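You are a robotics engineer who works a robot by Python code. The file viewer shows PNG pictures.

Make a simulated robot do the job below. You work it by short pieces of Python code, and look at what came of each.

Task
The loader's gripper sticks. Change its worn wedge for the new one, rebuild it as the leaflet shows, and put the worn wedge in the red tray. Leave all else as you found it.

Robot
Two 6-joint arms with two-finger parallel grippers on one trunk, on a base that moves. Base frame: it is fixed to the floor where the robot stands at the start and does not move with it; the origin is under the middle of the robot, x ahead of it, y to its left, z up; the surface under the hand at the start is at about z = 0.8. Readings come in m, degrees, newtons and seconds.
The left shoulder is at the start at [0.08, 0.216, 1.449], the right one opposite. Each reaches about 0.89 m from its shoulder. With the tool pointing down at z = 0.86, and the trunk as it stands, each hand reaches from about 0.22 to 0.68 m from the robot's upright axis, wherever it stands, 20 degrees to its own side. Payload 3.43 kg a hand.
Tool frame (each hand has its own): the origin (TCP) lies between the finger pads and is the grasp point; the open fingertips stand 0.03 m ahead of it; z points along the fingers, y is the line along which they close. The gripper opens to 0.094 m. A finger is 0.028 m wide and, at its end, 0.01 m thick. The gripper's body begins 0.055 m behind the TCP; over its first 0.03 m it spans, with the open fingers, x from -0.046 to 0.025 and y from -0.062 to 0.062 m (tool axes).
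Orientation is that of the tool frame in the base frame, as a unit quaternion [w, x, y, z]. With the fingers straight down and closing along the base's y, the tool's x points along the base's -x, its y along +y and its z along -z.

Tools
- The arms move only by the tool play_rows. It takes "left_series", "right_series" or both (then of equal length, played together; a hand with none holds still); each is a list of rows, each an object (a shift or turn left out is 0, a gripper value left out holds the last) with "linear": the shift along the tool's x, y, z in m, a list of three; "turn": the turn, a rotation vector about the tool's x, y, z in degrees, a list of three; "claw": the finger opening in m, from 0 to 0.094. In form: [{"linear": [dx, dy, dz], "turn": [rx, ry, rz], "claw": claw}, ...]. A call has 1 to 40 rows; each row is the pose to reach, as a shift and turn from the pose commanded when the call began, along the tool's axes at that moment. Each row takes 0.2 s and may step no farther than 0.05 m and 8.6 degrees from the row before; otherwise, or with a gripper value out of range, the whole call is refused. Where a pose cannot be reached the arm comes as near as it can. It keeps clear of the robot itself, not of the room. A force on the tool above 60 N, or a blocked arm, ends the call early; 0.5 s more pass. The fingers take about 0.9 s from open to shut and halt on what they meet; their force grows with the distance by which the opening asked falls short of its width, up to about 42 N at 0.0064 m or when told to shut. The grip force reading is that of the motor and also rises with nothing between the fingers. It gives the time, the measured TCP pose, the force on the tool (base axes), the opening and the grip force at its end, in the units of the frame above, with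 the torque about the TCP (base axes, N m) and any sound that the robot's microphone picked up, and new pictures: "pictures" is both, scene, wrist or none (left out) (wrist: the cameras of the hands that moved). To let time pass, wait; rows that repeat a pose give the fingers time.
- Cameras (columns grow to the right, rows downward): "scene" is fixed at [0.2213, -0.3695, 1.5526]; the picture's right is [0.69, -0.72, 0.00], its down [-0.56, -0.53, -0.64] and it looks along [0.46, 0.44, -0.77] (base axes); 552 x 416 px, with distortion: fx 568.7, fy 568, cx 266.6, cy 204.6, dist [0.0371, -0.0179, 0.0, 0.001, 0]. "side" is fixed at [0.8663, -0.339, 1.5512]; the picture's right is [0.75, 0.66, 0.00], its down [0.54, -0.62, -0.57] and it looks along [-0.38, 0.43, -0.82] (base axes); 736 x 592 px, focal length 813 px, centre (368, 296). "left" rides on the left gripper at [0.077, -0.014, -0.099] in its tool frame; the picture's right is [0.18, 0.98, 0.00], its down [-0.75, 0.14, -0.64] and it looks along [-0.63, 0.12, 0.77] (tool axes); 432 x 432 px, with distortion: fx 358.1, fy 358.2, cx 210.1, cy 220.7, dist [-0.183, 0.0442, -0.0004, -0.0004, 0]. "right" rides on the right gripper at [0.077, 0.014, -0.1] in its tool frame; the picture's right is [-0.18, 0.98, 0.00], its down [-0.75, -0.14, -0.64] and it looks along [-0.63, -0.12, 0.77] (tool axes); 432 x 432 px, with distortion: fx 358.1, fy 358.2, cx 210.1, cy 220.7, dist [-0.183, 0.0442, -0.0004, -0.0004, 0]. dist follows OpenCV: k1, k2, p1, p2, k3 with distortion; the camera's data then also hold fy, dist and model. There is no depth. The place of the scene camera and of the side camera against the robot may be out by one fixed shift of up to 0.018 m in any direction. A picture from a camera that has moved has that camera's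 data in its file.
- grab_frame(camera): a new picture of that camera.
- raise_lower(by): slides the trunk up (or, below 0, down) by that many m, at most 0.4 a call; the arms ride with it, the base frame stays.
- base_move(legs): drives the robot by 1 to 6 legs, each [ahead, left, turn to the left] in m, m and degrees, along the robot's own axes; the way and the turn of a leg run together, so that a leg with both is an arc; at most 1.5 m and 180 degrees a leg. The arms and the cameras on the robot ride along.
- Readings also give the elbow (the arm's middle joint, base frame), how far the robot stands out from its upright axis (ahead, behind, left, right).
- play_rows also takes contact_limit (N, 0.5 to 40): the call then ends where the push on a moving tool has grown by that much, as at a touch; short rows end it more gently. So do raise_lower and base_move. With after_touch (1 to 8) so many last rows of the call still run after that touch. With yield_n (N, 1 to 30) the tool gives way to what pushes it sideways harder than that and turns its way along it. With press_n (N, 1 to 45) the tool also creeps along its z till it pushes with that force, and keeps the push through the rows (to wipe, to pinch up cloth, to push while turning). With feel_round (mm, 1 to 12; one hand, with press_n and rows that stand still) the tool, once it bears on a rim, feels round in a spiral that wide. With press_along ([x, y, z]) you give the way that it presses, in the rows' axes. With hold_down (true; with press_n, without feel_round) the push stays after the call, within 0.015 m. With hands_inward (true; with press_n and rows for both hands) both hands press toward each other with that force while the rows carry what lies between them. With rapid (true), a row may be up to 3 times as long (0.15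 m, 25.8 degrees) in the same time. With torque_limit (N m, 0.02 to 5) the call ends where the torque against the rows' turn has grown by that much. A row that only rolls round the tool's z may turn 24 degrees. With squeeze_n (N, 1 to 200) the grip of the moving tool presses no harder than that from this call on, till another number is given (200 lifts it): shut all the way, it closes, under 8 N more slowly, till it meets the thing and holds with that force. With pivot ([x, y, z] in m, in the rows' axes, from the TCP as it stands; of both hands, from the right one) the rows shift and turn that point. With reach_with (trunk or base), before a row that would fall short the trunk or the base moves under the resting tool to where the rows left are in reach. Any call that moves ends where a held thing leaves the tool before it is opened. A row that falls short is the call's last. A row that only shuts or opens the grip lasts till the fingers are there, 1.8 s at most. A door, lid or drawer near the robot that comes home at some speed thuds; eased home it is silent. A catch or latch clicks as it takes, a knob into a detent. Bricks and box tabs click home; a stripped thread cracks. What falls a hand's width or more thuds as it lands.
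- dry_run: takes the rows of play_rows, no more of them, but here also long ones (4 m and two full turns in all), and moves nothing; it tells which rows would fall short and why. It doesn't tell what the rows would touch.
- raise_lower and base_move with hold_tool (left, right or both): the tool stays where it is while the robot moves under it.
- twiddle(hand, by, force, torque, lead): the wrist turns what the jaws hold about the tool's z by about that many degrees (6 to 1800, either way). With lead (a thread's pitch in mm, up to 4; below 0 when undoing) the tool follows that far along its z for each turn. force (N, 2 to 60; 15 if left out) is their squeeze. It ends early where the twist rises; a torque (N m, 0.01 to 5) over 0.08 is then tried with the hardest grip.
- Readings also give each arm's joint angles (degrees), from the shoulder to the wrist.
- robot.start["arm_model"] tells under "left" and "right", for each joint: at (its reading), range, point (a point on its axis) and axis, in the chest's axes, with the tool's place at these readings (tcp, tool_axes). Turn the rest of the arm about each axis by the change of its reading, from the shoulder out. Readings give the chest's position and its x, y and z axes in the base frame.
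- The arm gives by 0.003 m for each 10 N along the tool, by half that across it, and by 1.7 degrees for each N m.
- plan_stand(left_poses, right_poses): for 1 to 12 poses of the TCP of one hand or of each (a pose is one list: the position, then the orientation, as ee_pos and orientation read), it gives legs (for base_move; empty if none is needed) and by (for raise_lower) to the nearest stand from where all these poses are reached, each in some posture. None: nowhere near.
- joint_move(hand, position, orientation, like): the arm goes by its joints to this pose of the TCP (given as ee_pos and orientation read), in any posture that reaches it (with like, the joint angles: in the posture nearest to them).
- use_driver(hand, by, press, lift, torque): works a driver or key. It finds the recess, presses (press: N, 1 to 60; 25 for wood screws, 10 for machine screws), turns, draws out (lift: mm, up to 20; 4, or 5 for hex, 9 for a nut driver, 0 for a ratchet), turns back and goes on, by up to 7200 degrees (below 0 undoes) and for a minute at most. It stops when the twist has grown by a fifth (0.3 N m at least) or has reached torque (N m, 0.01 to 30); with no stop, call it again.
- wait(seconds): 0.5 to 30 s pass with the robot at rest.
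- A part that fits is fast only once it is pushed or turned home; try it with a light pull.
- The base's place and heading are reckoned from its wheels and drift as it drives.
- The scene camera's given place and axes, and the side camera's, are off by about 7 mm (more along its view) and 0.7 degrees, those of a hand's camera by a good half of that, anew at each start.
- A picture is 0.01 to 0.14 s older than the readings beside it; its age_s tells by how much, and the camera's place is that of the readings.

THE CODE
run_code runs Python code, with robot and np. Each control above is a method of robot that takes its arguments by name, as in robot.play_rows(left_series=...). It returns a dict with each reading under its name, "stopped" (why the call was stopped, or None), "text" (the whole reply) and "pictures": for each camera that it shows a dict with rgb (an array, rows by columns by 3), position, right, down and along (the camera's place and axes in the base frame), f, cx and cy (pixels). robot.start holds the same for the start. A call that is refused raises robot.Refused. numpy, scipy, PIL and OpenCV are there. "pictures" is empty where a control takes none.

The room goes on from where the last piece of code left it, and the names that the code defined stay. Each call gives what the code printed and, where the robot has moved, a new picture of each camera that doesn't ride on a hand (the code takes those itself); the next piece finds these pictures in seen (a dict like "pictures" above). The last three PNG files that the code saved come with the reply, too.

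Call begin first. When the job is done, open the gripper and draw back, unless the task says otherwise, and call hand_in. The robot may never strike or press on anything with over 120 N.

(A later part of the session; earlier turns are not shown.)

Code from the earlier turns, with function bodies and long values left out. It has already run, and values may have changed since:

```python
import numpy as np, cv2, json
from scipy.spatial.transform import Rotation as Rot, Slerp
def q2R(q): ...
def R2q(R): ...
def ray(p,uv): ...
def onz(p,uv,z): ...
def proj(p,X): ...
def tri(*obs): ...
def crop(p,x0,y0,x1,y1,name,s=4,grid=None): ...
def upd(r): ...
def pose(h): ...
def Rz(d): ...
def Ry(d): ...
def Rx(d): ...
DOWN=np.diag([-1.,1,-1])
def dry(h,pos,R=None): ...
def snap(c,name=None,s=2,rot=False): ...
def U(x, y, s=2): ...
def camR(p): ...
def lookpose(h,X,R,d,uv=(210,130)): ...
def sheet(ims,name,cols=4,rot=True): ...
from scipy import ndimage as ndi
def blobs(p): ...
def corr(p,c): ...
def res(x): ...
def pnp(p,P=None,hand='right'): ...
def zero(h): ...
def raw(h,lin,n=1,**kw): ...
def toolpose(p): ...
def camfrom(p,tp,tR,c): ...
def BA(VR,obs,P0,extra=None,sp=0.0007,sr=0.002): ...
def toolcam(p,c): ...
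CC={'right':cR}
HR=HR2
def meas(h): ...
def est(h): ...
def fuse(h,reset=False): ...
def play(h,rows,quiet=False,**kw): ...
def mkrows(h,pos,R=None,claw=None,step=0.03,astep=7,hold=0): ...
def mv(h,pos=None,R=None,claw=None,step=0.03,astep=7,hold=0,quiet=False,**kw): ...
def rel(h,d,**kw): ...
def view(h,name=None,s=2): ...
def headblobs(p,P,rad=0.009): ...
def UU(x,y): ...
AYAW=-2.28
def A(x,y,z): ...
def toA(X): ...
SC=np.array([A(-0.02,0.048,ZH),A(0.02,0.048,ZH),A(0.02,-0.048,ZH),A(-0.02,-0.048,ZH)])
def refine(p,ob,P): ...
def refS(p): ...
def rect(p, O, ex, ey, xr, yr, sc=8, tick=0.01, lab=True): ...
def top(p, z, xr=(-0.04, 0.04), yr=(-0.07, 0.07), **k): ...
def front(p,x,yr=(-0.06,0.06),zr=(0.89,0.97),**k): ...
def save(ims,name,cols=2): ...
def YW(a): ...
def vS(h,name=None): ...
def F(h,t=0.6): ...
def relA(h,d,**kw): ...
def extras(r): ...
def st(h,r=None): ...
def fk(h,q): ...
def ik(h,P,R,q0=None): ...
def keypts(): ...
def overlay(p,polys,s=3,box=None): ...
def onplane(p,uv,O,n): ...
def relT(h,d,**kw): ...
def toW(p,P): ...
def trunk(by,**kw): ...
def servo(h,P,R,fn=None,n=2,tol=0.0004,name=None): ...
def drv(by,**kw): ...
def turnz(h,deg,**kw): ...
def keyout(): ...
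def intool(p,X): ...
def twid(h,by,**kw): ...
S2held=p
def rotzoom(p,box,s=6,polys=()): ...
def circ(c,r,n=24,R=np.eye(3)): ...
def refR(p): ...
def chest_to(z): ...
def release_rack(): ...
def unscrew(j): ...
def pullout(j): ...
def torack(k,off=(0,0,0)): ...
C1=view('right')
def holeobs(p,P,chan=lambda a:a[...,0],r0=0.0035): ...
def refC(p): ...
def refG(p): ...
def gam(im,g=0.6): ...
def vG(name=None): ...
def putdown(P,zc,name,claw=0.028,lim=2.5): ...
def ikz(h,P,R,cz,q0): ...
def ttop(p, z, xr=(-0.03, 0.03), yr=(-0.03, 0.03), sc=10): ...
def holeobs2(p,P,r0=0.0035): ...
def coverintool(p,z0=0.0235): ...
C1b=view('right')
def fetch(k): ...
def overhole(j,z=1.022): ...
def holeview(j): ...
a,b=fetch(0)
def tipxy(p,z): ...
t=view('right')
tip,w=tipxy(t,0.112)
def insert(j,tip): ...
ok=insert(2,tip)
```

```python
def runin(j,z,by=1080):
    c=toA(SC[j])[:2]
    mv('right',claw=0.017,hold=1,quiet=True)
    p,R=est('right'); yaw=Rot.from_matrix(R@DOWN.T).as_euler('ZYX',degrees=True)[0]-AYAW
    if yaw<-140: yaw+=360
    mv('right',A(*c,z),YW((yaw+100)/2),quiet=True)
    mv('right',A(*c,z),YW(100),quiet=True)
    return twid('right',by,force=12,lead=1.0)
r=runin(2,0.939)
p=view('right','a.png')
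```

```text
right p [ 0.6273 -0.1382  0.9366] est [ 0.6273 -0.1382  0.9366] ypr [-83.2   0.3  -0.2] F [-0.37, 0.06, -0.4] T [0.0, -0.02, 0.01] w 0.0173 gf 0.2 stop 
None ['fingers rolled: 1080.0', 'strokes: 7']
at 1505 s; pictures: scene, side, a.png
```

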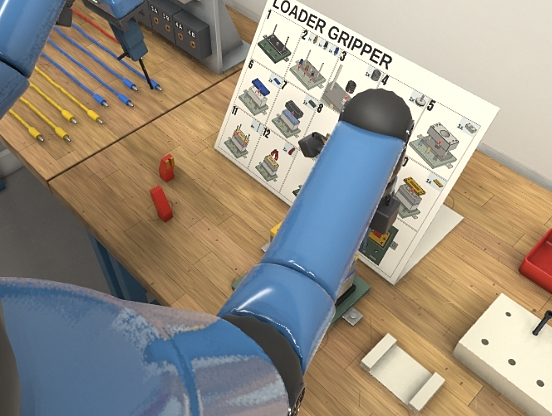

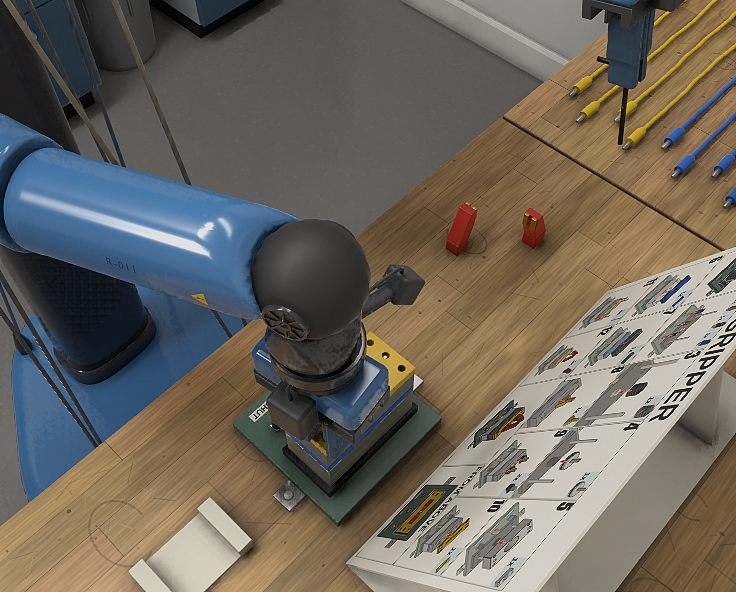

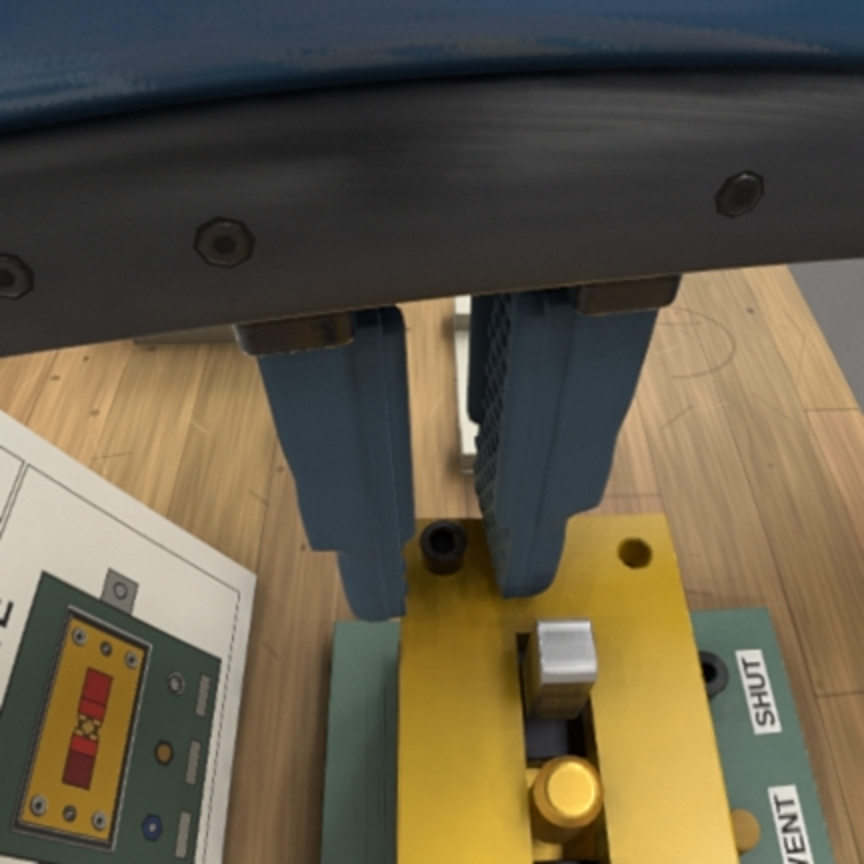

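```python
r=runin(2,0.936,by=720)
p=view('right','a.png')
```

```text
right p [ 0.6275 -0.14    0.9342] est [ 0.6275 -0.14    0.9342] ypr [-94.5   0.1  -0.4] F [-0.16, -0.22, 0.49] T [-0.01, -0.01, 0.01] w 0.0161 gf 0.0 stop it turns too hard, or the strokes slip, at about 0.13 N m
it turns too hard, or the strokes slip, at about 0.13 N m ['fingers rolled: 337.0', 'strokes: 5', 'stopped: it turns too hard, or the strokes slip, at about 0.13 N m']
at 1546 s; pictures: scene, side, a.png
```

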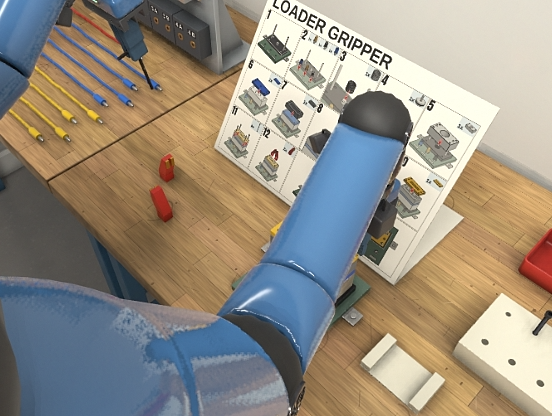

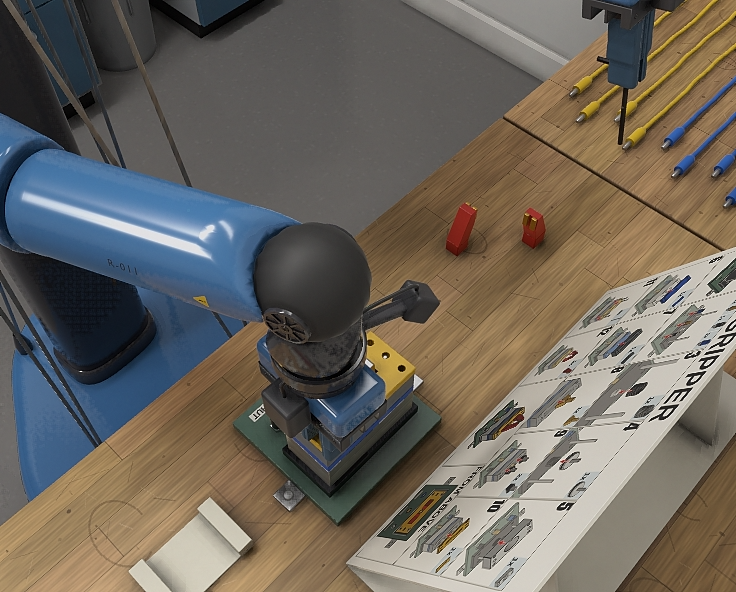

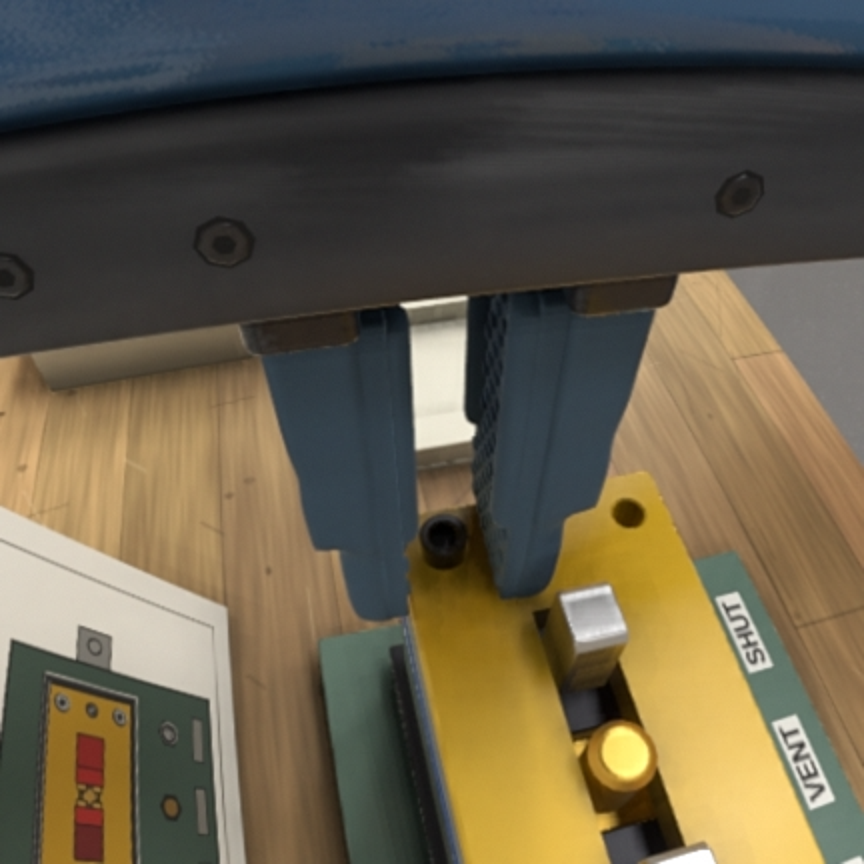

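```python
def leave():
    rel('right',(0,0,0.04),step=0.01,quiet=True)
    mv('right',est('right')[0],YW(0),quiet=True)
def measuretip(j,a,k):
    c=toA(SC[j])[:2]; zt=0.114-(0.0801-(a['tp'][2]-HR[k][2]))
    mv('right',A(c[0]+(0.0 if c[0]>0 else 0.005),c[1]*0.6,1.04),YW(0),step=0.02,quiet=True)
    t=view('right'); tip,w=tipxy(t,zt); print('zt',zt,'tip',tip,w)
    save([ttop(t,zt,xr=(-0.012,0.015),yr=(-0.012,0.012),sc=18),rotzoom(t,(170,240,280,380),4)],'b.png')
    return tip,w
leave()
a,b=fetch(3)
tip,w=measuretip(0,a,3)
sheet([a,b],'a.png',2)
```

```text
[] [-0.772, 0.068] [0.0909, -0.0731, 1.4401]
[0.0006 0.0003 0.078 ] 1
right p [ 0.7365 -0.4603  0.9176] est [ 0.7357 -0.4602  0.9174] ypr [-2.2  0.2 -0. ] F [-0.04, -0.05, 0.27] T [0.01, 0.01, 0.04] w 0.0086 gf 18.5 stop 
[] [-0.812, 0.028] [0.091, -0.0725, 1.4775]
zt 0.11193915131654537 tip [ 0.0002 -0.0037] 12.5
at 1572 s; pictures: scene, side, b.png, a.png
```

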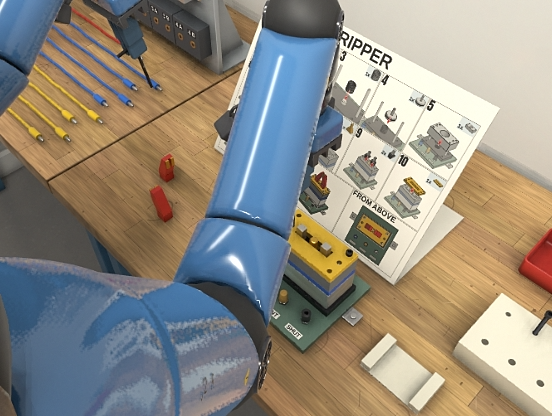

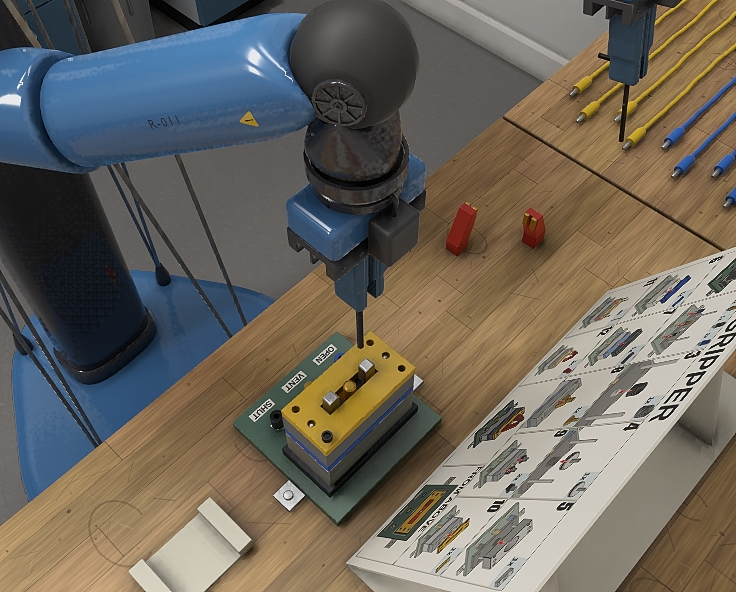

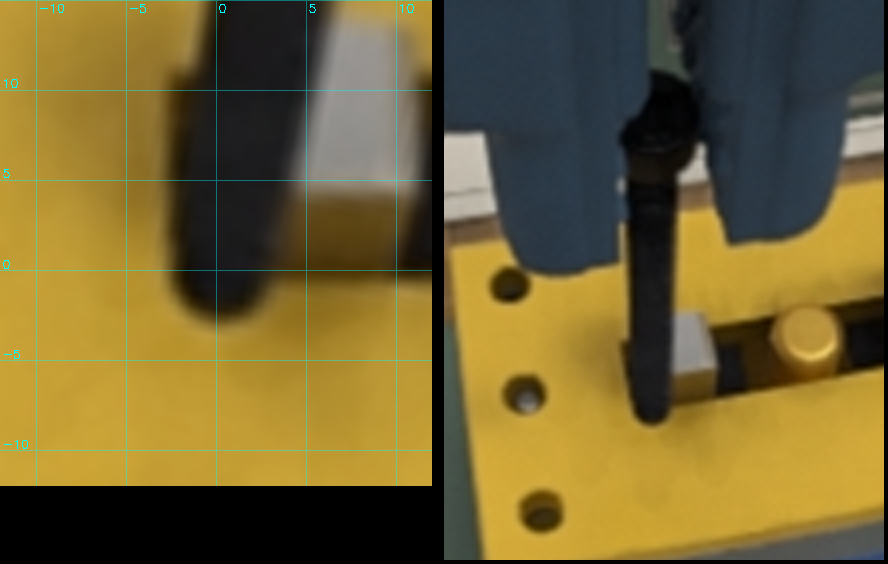

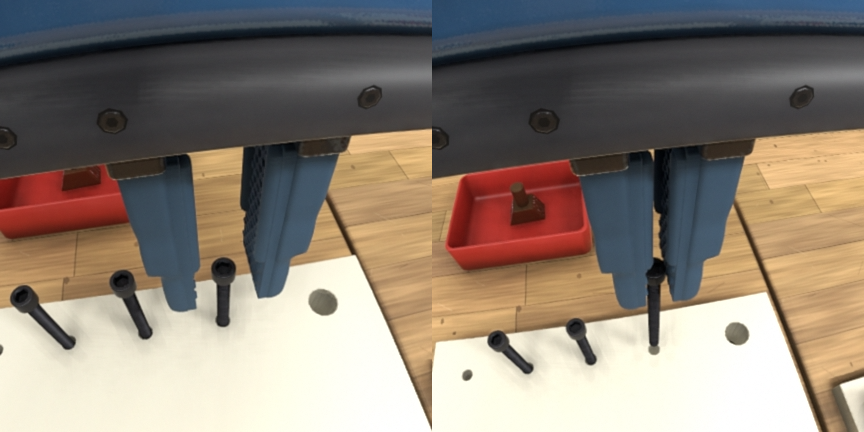

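```python
def measuretip(j,a,k):
    c=toA(SC[j])[:2]; zt=0.114-(0.0801-(a['tp'][2]-HR[k][2]))
    mv('right',A(0.009,np.sign(c[1])*0.036,1.04),YW(0),step=0.02,quiet=True)
    t=view('right'); tip,w=tipxy(t,zt); print('zt',zt,'tip',tip,w)
    save([ttop(t,zt,xr=(-0.012,0.015),yr=(-0.012,0.012),sc=18),rotzoom(t,(170,240,280,380),4)],'b.png')
    return tip,w
def full(j,tip):
    ok=insert(j,tip); assert ok
    r=runin(j,0.939)
    if not r['stopped']: r=runin(j,0.936,by=720)
    view('right','a.png'); return r
mv('right',A(-0.02,0.048,1.04),quiet=True)
r=full(0,np.array([0.0002,-0.0002]))
if r['stopped']:
    leave()
    a,b=fetch(2)
    tip,w=measuretip(1,a,2)
```

```text
servo err [0.1462 0.4912 0.0181] iters 2
right p [ 0.5917 -0.0394  1.0004] est [ 0.5899 -0.0403  1.0009] ypr [-2.3  0.   0. ] F [0.2, 0.6, 0.1] T [0.0, 0.02, -0.01] w 0.0086 gf 18.3 stop 
right p [ 0.59   -0.0415  0.9365] est [ 0.59   -0.0415  0.9365] ypr [-2.3 -0.1 -0.1] F [1.6, -1.7, 1.5] T [-0.07, -0.04, -0.03] w 0.0086 gf 18.3 stop stopped in row 35 (right hand): the force on the tool changed by as much as was asked; the
[ 0.81 -2.88  1.78]
right p [ 0.5914 -0.0404  0.9368] est [ 0.5914 -0.0404  0.9368] ypr [-82.9  -0.6  -0.1] F [-0.19, 0.04, 0.43] T [0.01, -0.01, 0.0] w 0.0161 gf 0.1 stop 
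None ['fingers rolled: 1080.0', 'strokes: 7']
right p [ 0.5922 -0.041   0.9339] est [ 0.5922 -0.041   0.9339] ypr [16.3  0.8  0.2] F [-0.43, 0.07, 0.66] T [0.02, 0.0, -0.02] w 0.0165 gf 0.0 stop it turns too hard, or the strokes slip, at about 0.15 N m
it turns too hard, or the strokes slip, at about 0.15 N m ['fingers rolled: 414.0', 'strokes: 6', 'stopped: it turns too hard, or the strokes slip, at about 0.15 N m']
[] [-0.772, 0.068] [0.0903, -0.0718, 1.4423]
[ 0.0005 -0.0001  0.0781] 3
right p [ 0.7369 -0.4224  0.918 ] est [ 0.7371 -0.4205  0.9175] ypr [-2.1 -0.  -0.1] F [-0.06, 0.14, 0.11] T [-0.01, 0.03, 0.01] w 0.0086 gf 18.0 stop 
[] [-0.81, 0.03] [0.09, -0.073, 1.4774]
zt 0.1120334108071624 tip [ 0.0011 -0.    ] 5.6
at 1723 s; pictures: scene, side, a.png, b.png
```

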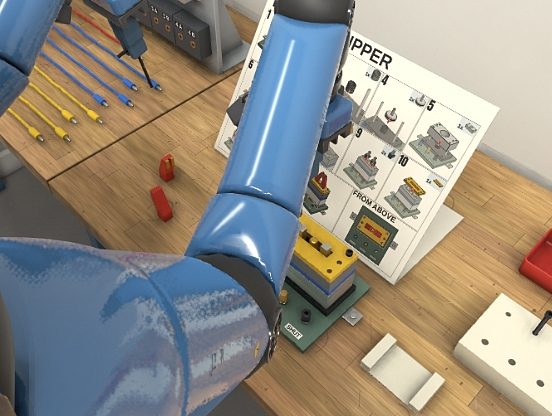

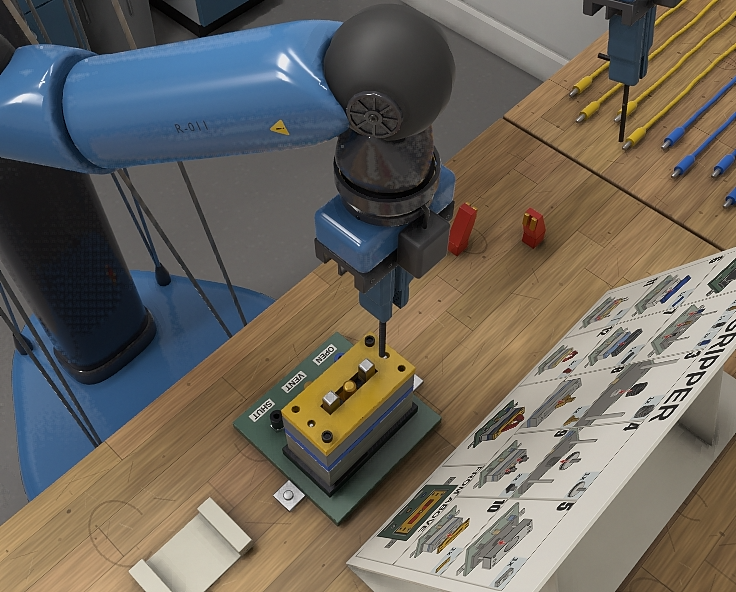

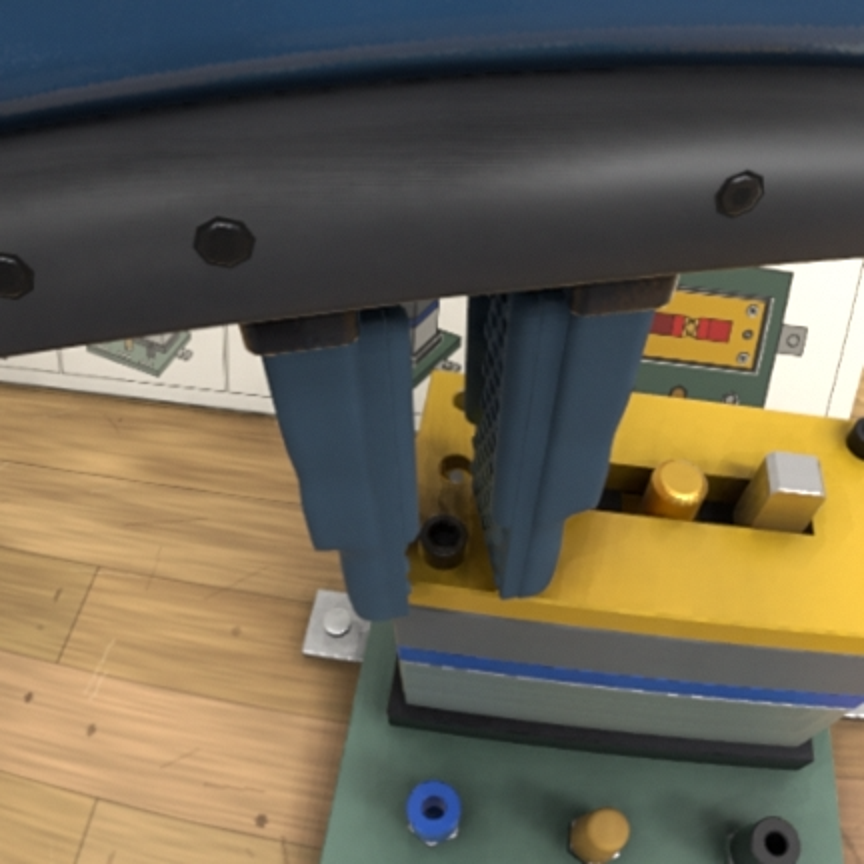

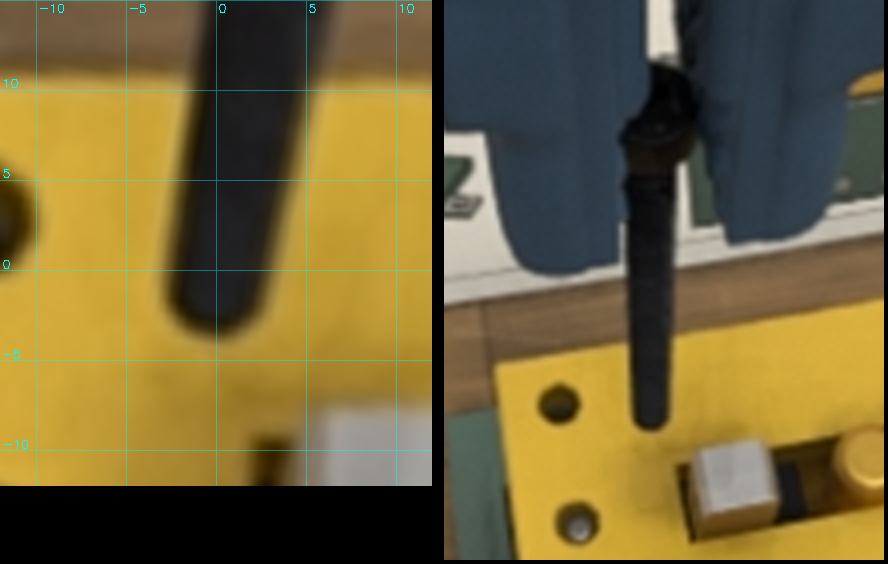

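```python
import inspect
print(tip)
print(pose('right'),pose('left'))
```

```text
[ 0.0011 -0.    ]
(array([ 0.6186, -0.0553,  1.0415]), array([[-0.9993,  0.038 , -0.    ],
       [ 0.038 ,  0.9993, -0.002 ],
       [-0.    , -0.002 , -1.    ]])) (array([0.6206, 0.2996, 1.0517]), array([[-0.9784,  0.0004,  0.2068],
       [-0.0004,  1.    , -0.004 ],
       [-0.2068, -0.004 , -0.9784]]))
at 1723 s; pictures: none, as the robot has not moved
```

```python
r=full(1,tip)
```

```text
servo err [ 0.0555 -0.2501  1.3728] iters 0
right p [ 0.6313 -0.0434  0.9998] est [ 0.6316 -0.0429  1.0008] ypr [-2.3 -0.2  0.2] F [0.4, 0.2, 0.1] T [0.0, -0.03, 0.0] w 0.0086 gf 18.1 stop 
right p [ 0.6312 -0.0429  0.9358] est [ 0.6312 -0.0429  0.9358] ypr [-2.4 -0.2  0.2] F [-0.2, 0.6, 1.5] T [-0.01, 0.0, 0.04] w 0.0086 gf 18.4 stop stopped in row 35 (right hand): the force on the tool changed by as much as was asked; the
[-0.36 -0.15  1.24]
right p [ 0.6325 -0.0441  0.9382] est [ 0.6325 -0.0441  0.9382] ypr [-82.8  -0.6  -0.7] F [-0.36, 0.03, -0.37] T [-0.04, -0.02, -0.03] w 0.0169 gf 0.0 stop 
None ['fingers rolled: 1080.0', 'strokes: 7']
right p [ 0.631  -0.0419  0.9333] est [ 0.631  -0.0419  0.9333] ypr [-33.6   0.   -0.7] F [-0.71, -0.53, 0.53] T [0.05, 0.06, -0.03] w 0.0161 gf 0.0 stop it turns too hard, or the strokes slip, at about 0.12 N m
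it turns too hard, or the strokes slip, at about 0.12 N m ['fingers rolled: 455.0', 'strokes: 6', 'stopped: it turns too hard, or the strokes slip, at about 0.12 N m']
at 1851 s; pictures: scene, side, a.png
```

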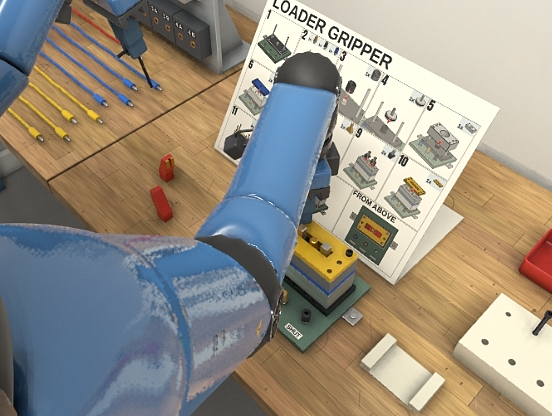

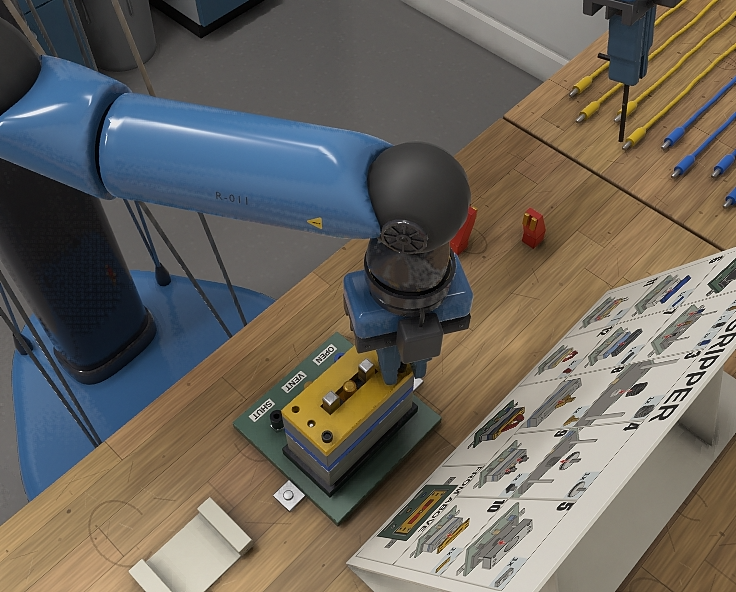

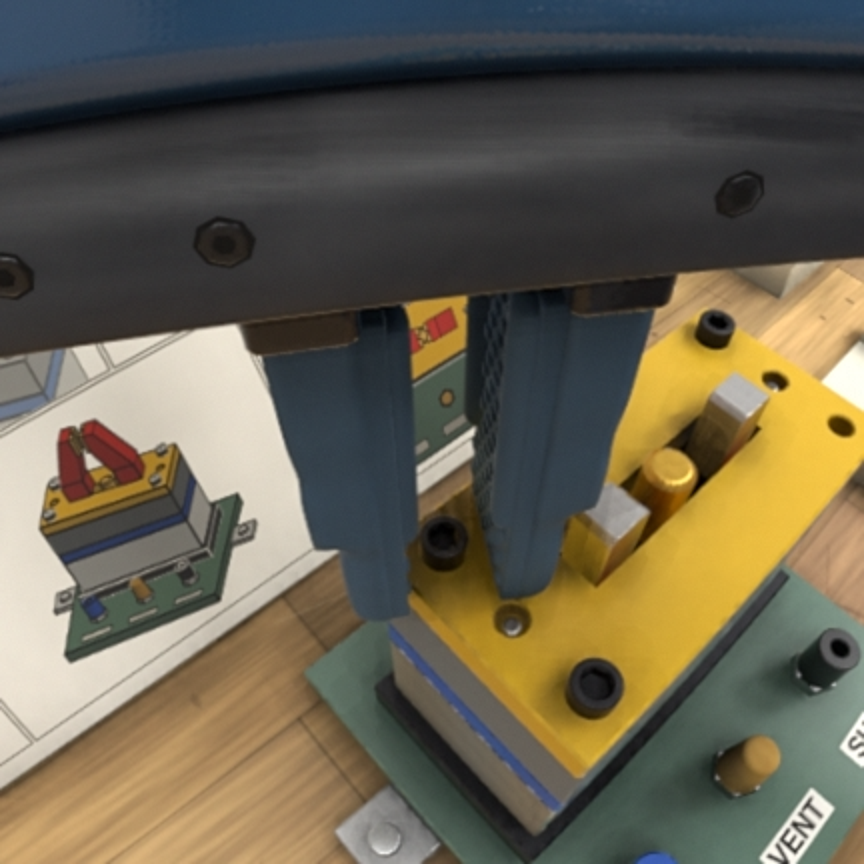

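```python
leave()
a,b=fetch(1)
tip,w=measuretip(3,a,1)
```

```text
[] [-0.771, 0.069] [0.0889, -0.072, 1.441]
[0.0009 0.0003 0.0775] 3
right p [ 0.7398 -0.3793  0.9171] est [ 0.739  -0.3799  0.9172] ypr [-2.2  0.   0. ] F [-0.15, 0.02, 0.0] T [-0.02, 0.04, -0.02] w 0.0085 gf 18.7 stop 
[] [-0.811, 0.029] [0.0908, -0.0727, 1.4777]
zt 0.11143929291958184 tip [ 0.0011 -0.0037] 11.3
at 1874 s; pictures: scene, side, b.png
```

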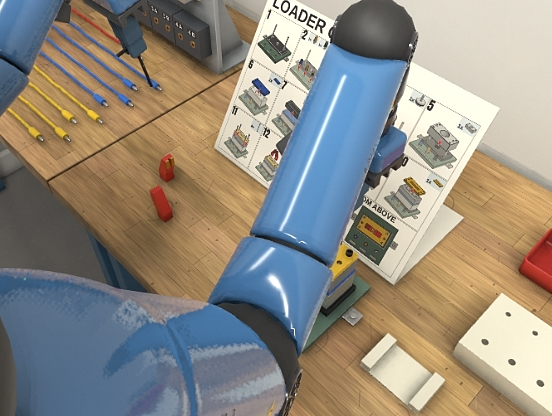

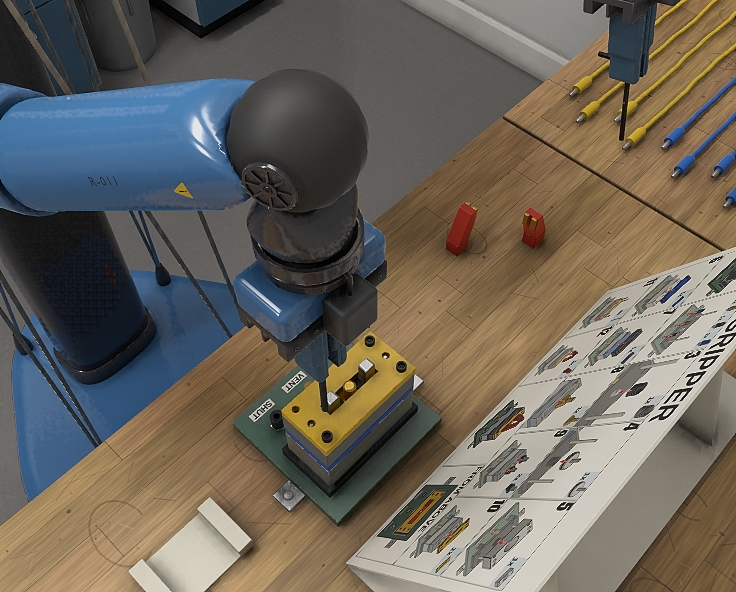

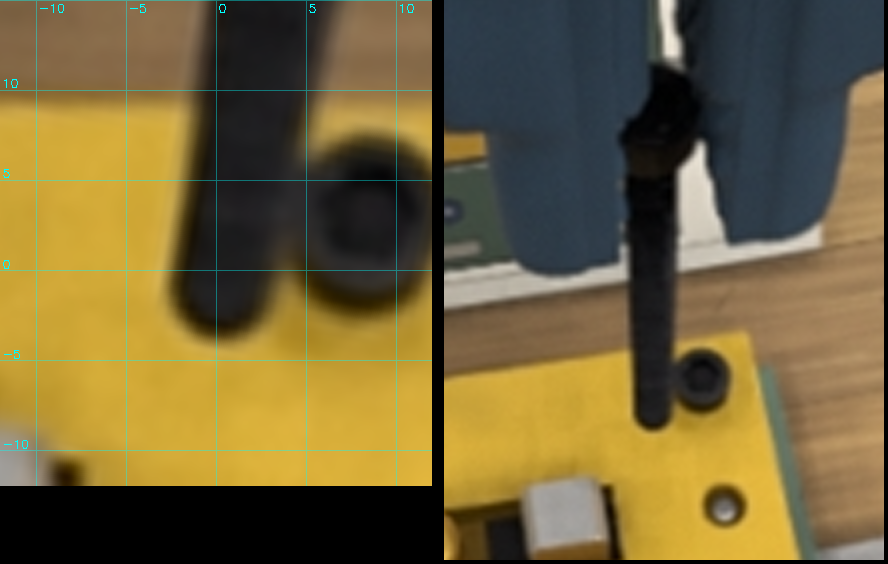

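```python
zt=0.1114
mv('right',A(0.009,-0.030,1.04),YW(0),step=0.02,quiet=True)
t=view('right'); tip,w=tipxy(t,zt); print('tip',tip,w)
save([ttop(t,zt,xr=(-0.012,0.015),yr=(-0.012,0.012),sc=18),rotzoom(t,(170,240,280,380),4)],'b.png')
```

```text
tip [ 0.0012 -0.0003] 5.7
at 1875 s; pictures: scene, side, b.png
```

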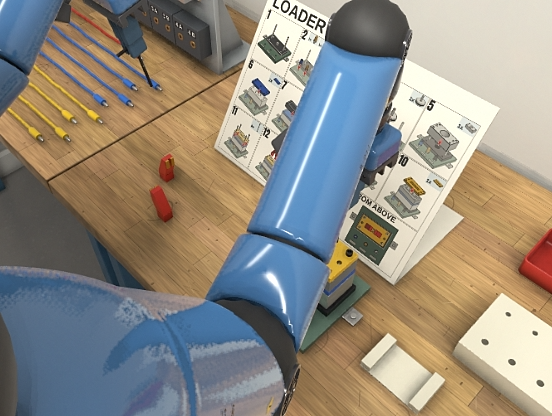

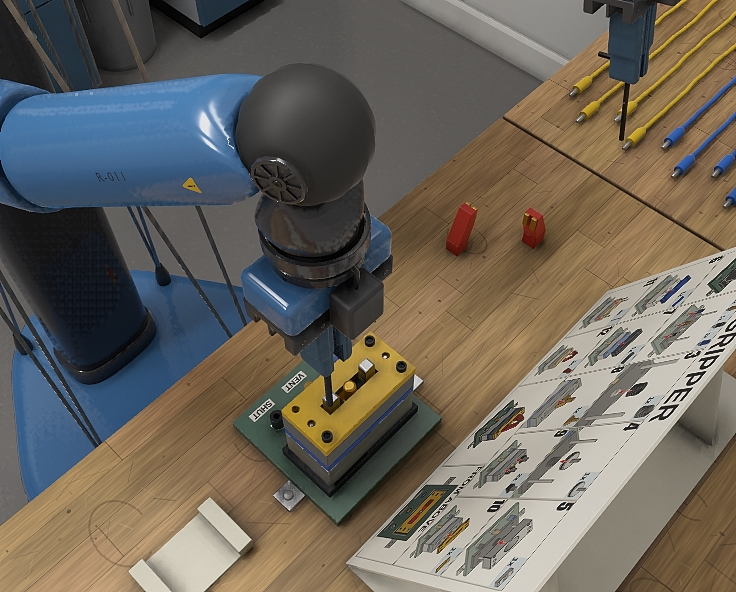

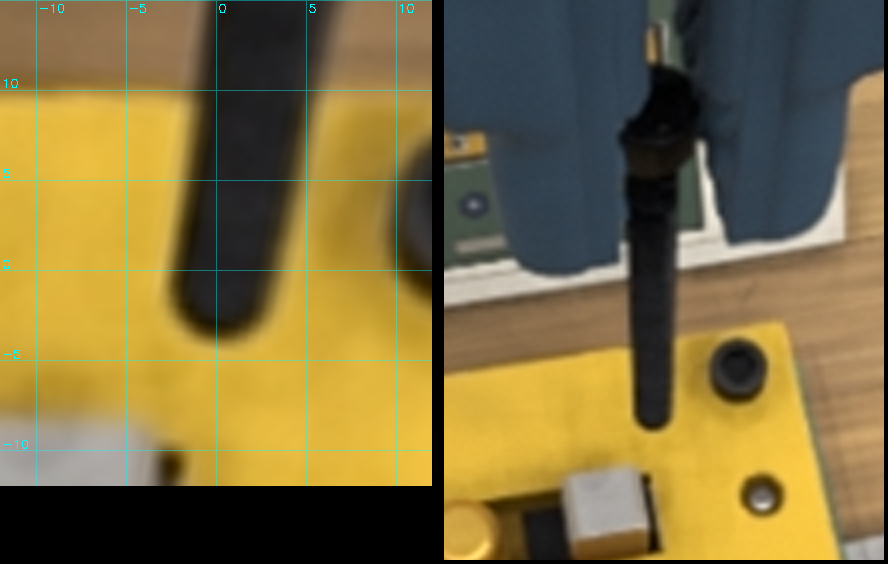

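```python
mv('right',A(-0.02,-0.048,1.04),quiet=True)
mv('right',A(-0.02,-0.048,1.024),quiet=True)
t=view('right','a.png')
c1=refC(t); c2=refS(t)
print(toA(t['tp']),toA(c1['tp']),c1.get('nob'),toA(c2['tp']),c2.get('nob'))
```

```text
[-0.0199 -0.0469  1.0249] [-0.0202 -0.0471  1.0247] 1 [-0.0202 -0.047   1.0246] 1
at 1877 s; pictures: scene, side, a.png
```

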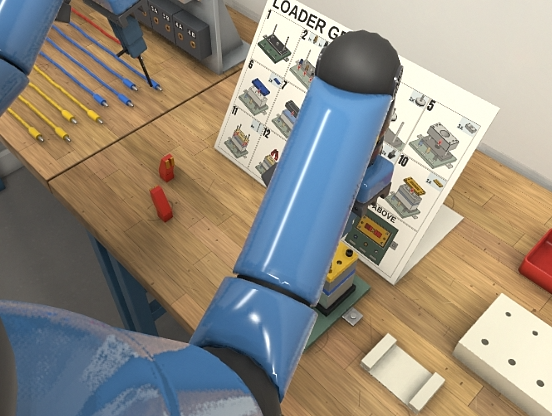

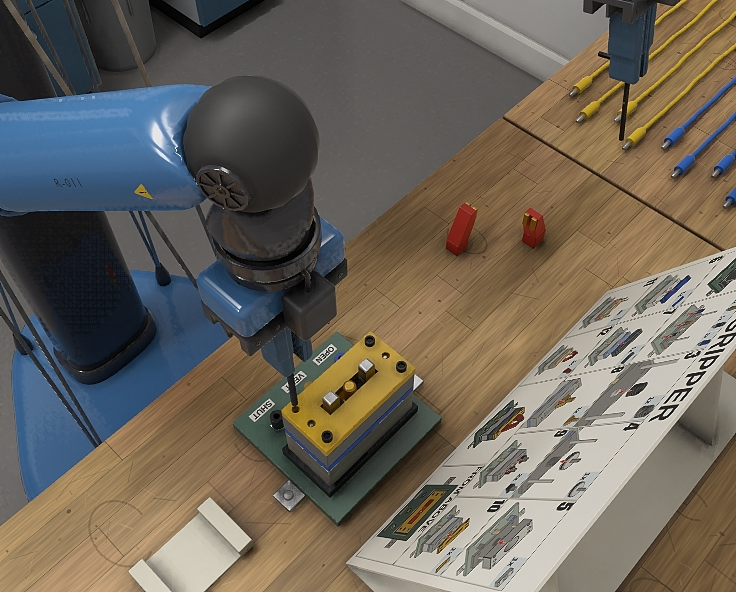

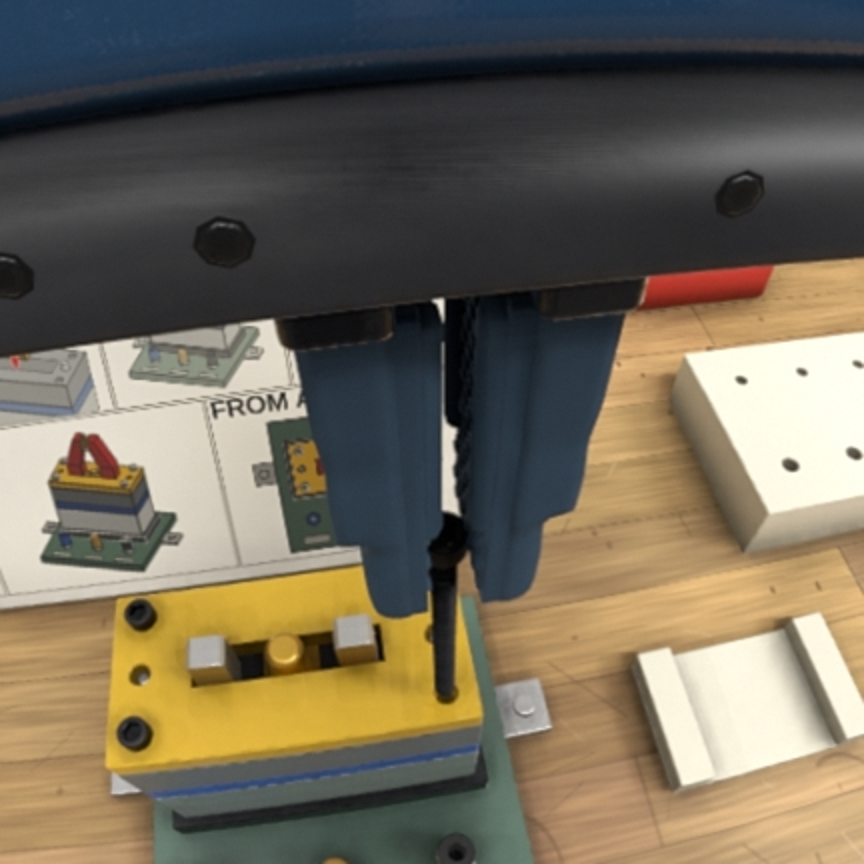

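```python
r=full(3,tip)
```

```text
servo err [-0.3555 -1.4825 -0.0169] iters 2
right p [ 0.5879 -0.1374  1.0024] est [ 0.5875 -0.1379  1.0008] ypr [-2.1  0.   0. ] F [0.9, -0.8, 0.3] T [-0.01, 0.0, 0.03] w 0.0085 gf 18.2 stop 
right p [ 0.5875 -0.1382  0.9376] est [ 0.5875 -0.1382  0.9376] ypr [-2.1  0.   0. ] F [0.7, -0.1, 0.9] T [0.02, -0.01, -0.03] w 0.0085 gf 18.2 stop stopped in row 35 (right hand): the force on the tool changed by as much as was asked; the
[0.6  0.23 0.87]
right p [ 0.588  -0.1369  0.9355] est [ 0.588  -0.1369  0.9355] ypr [-83.2   0.4  -0.5] F [-0.18, 0.04, 0.26] T [0.01, -0.06, -0.01] w 0.0158 gf 0.1 stop 
None ['fingers rolled: 1080.0', 'strokes: 7']
right p [ 0.5889 -0.1363  0.9356] est [ 0.5889 -0.1363  0.9356] ypr [-100.    -0.3   -0.2] F [-0.23, -0.15, 0.25] T [-0.01, 0.03, -0.02] w 0.0157 gf 0.0 stop it turns too hard, or the strokes slip, at about 0.25 N m
it turns too hard, or the strokes slip, at about 0.25 N m ['fingers rolled: 410.0', 'strokes: 6', 'stopped: it turns too hard, or the strokes slip, at about 0.25 N m']
at 2002 s; pictures: scene, side, a.png
```

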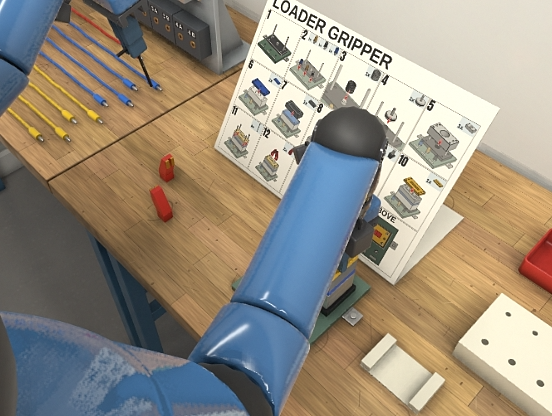

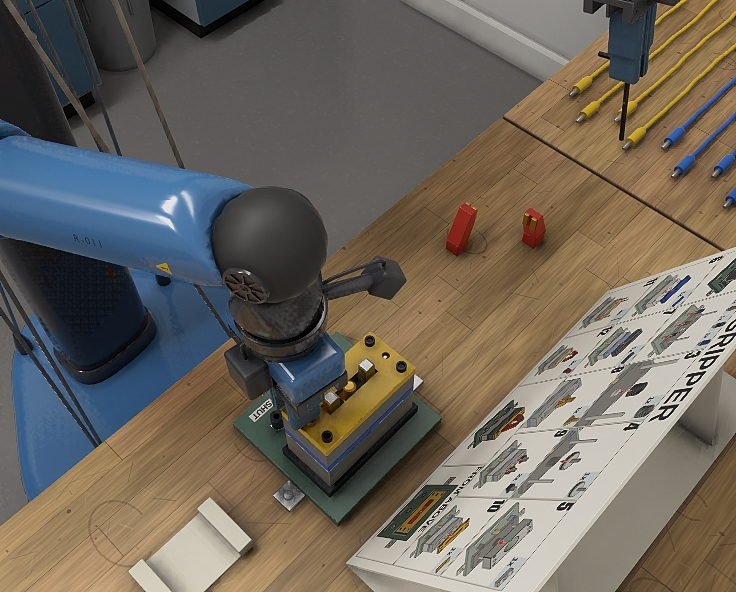

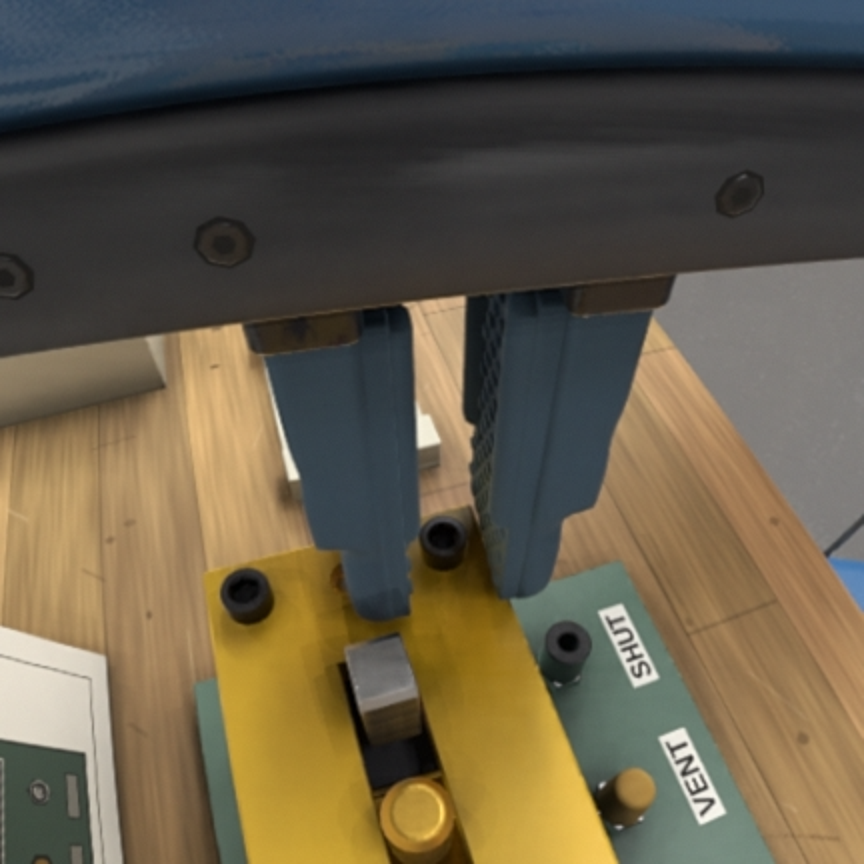

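```python
leave()
mv('right',[0.58,-0.25,1.0],YW(0),quiet=True)
mv('right',[0.58,-0.36,1.0],YW(0))
print(last['text'][-900:] if 'last' in globals() else '')
mv('left',[0.61,0.12,1.05],Ry(-6)@YW(0),quiet=True)
mv('left',SC[0]+[0,0,0.13],YW(0))
t=view('left','a.png')
save([ttop(t,0.102,xr=(-0.012,0.015),yr=(-0.012,0.012),sc=18),rotzoom(t,(150,240,260,380),4)],'b.png')
```

```text
right p [ 0.5803 -0.3601  0.9999] est [ 0.5801 -0.36    1.    ] ypr [-2.1  0.1  0.2] F [-0.4, -0.6, -0.4] T [0.02, 0.02, -0.02] w 0.0157 gf 0.1 stop 

left p [ 0.5895 -0.0386  1.0366] est [ 0.5906 -0.0407  1.0367] ypr [-2.1  0.1 -0. ] F [-0.3, 0.5, -1.2] T [0.01, 0.0, 0.0] w 0.0042 gf 41.9 stop
at 2014 s; pictures: scene, side, a.png, b.png
```

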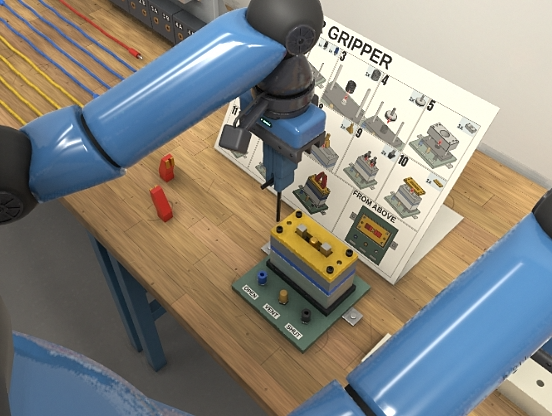

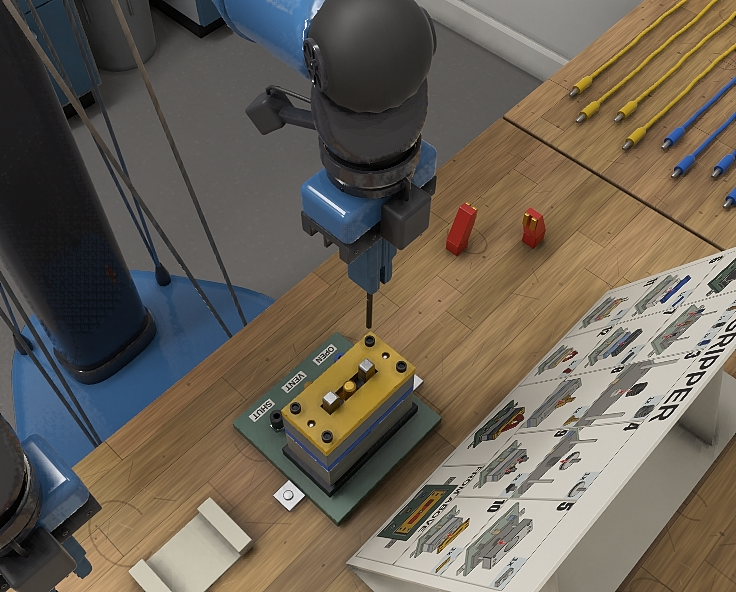

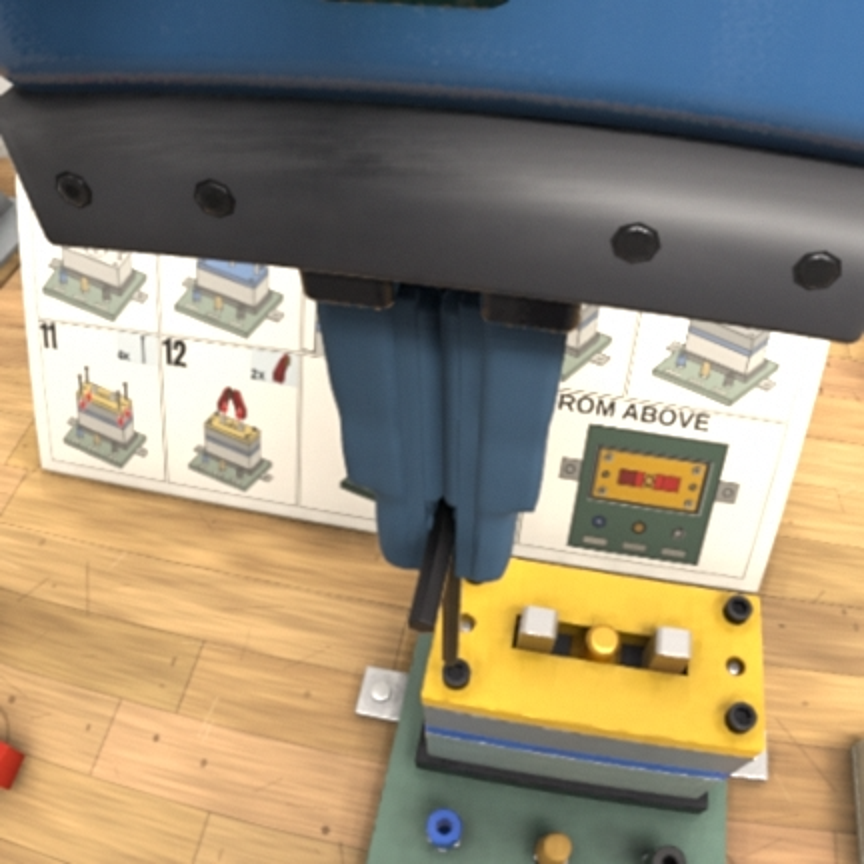

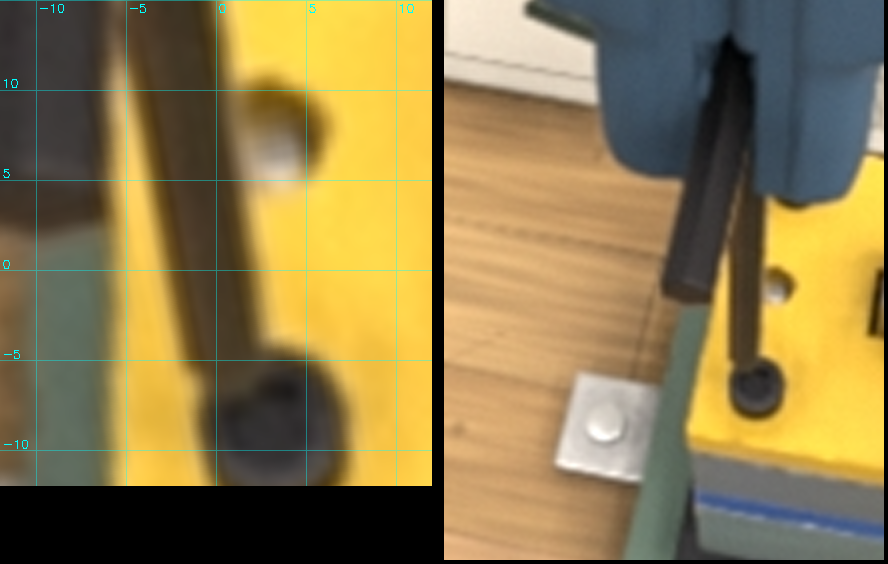

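```python
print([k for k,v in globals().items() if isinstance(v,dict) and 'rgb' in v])
mv('left',A(-0.006,0.03,1.04),YW(0))
t=view('left')
save([ttop(t,0.102,xr=(-0.012,0.015),yr=(-0.012,0.012),sc=18),rotzoom(t,(150,240,260,380),4)],'b.png')
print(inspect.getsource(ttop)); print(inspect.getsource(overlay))
```

```text
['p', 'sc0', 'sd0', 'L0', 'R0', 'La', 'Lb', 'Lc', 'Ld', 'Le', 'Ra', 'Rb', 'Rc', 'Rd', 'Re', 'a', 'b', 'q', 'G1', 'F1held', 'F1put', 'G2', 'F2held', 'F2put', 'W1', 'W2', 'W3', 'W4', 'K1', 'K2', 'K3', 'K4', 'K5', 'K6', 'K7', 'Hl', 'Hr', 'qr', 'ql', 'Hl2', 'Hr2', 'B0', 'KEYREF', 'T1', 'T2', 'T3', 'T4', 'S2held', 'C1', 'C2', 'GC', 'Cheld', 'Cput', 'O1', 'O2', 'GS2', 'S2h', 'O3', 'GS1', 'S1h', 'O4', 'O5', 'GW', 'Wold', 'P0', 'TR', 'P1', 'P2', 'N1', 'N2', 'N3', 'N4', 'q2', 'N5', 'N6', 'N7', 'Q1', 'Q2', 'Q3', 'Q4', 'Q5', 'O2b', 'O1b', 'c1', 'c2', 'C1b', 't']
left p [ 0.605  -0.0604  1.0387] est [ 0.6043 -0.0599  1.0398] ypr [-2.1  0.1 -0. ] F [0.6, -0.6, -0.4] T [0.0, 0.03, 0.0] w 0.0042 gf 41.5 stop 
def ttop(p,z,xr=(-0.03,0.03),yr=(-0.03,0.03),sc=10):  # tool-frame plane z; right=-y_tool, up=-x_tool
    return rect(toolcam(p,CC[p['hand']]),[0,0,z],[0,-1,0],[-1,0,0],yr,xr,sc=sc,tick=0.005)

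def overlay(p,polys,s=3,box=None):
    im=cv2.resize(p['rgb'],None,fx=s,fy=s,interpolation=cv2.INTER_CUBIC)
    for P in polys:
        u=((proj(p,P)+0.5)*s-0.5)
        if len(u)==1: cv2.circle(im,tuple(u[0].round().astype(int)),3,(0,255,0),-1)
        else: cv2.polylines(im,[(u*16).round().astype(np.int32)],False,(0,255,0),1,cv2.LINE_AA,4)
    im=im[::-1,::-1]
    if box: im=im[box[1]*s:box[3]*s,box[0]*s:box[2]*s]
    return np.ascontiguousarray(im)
at 2015 s; pictures: scene, side, b.png
```

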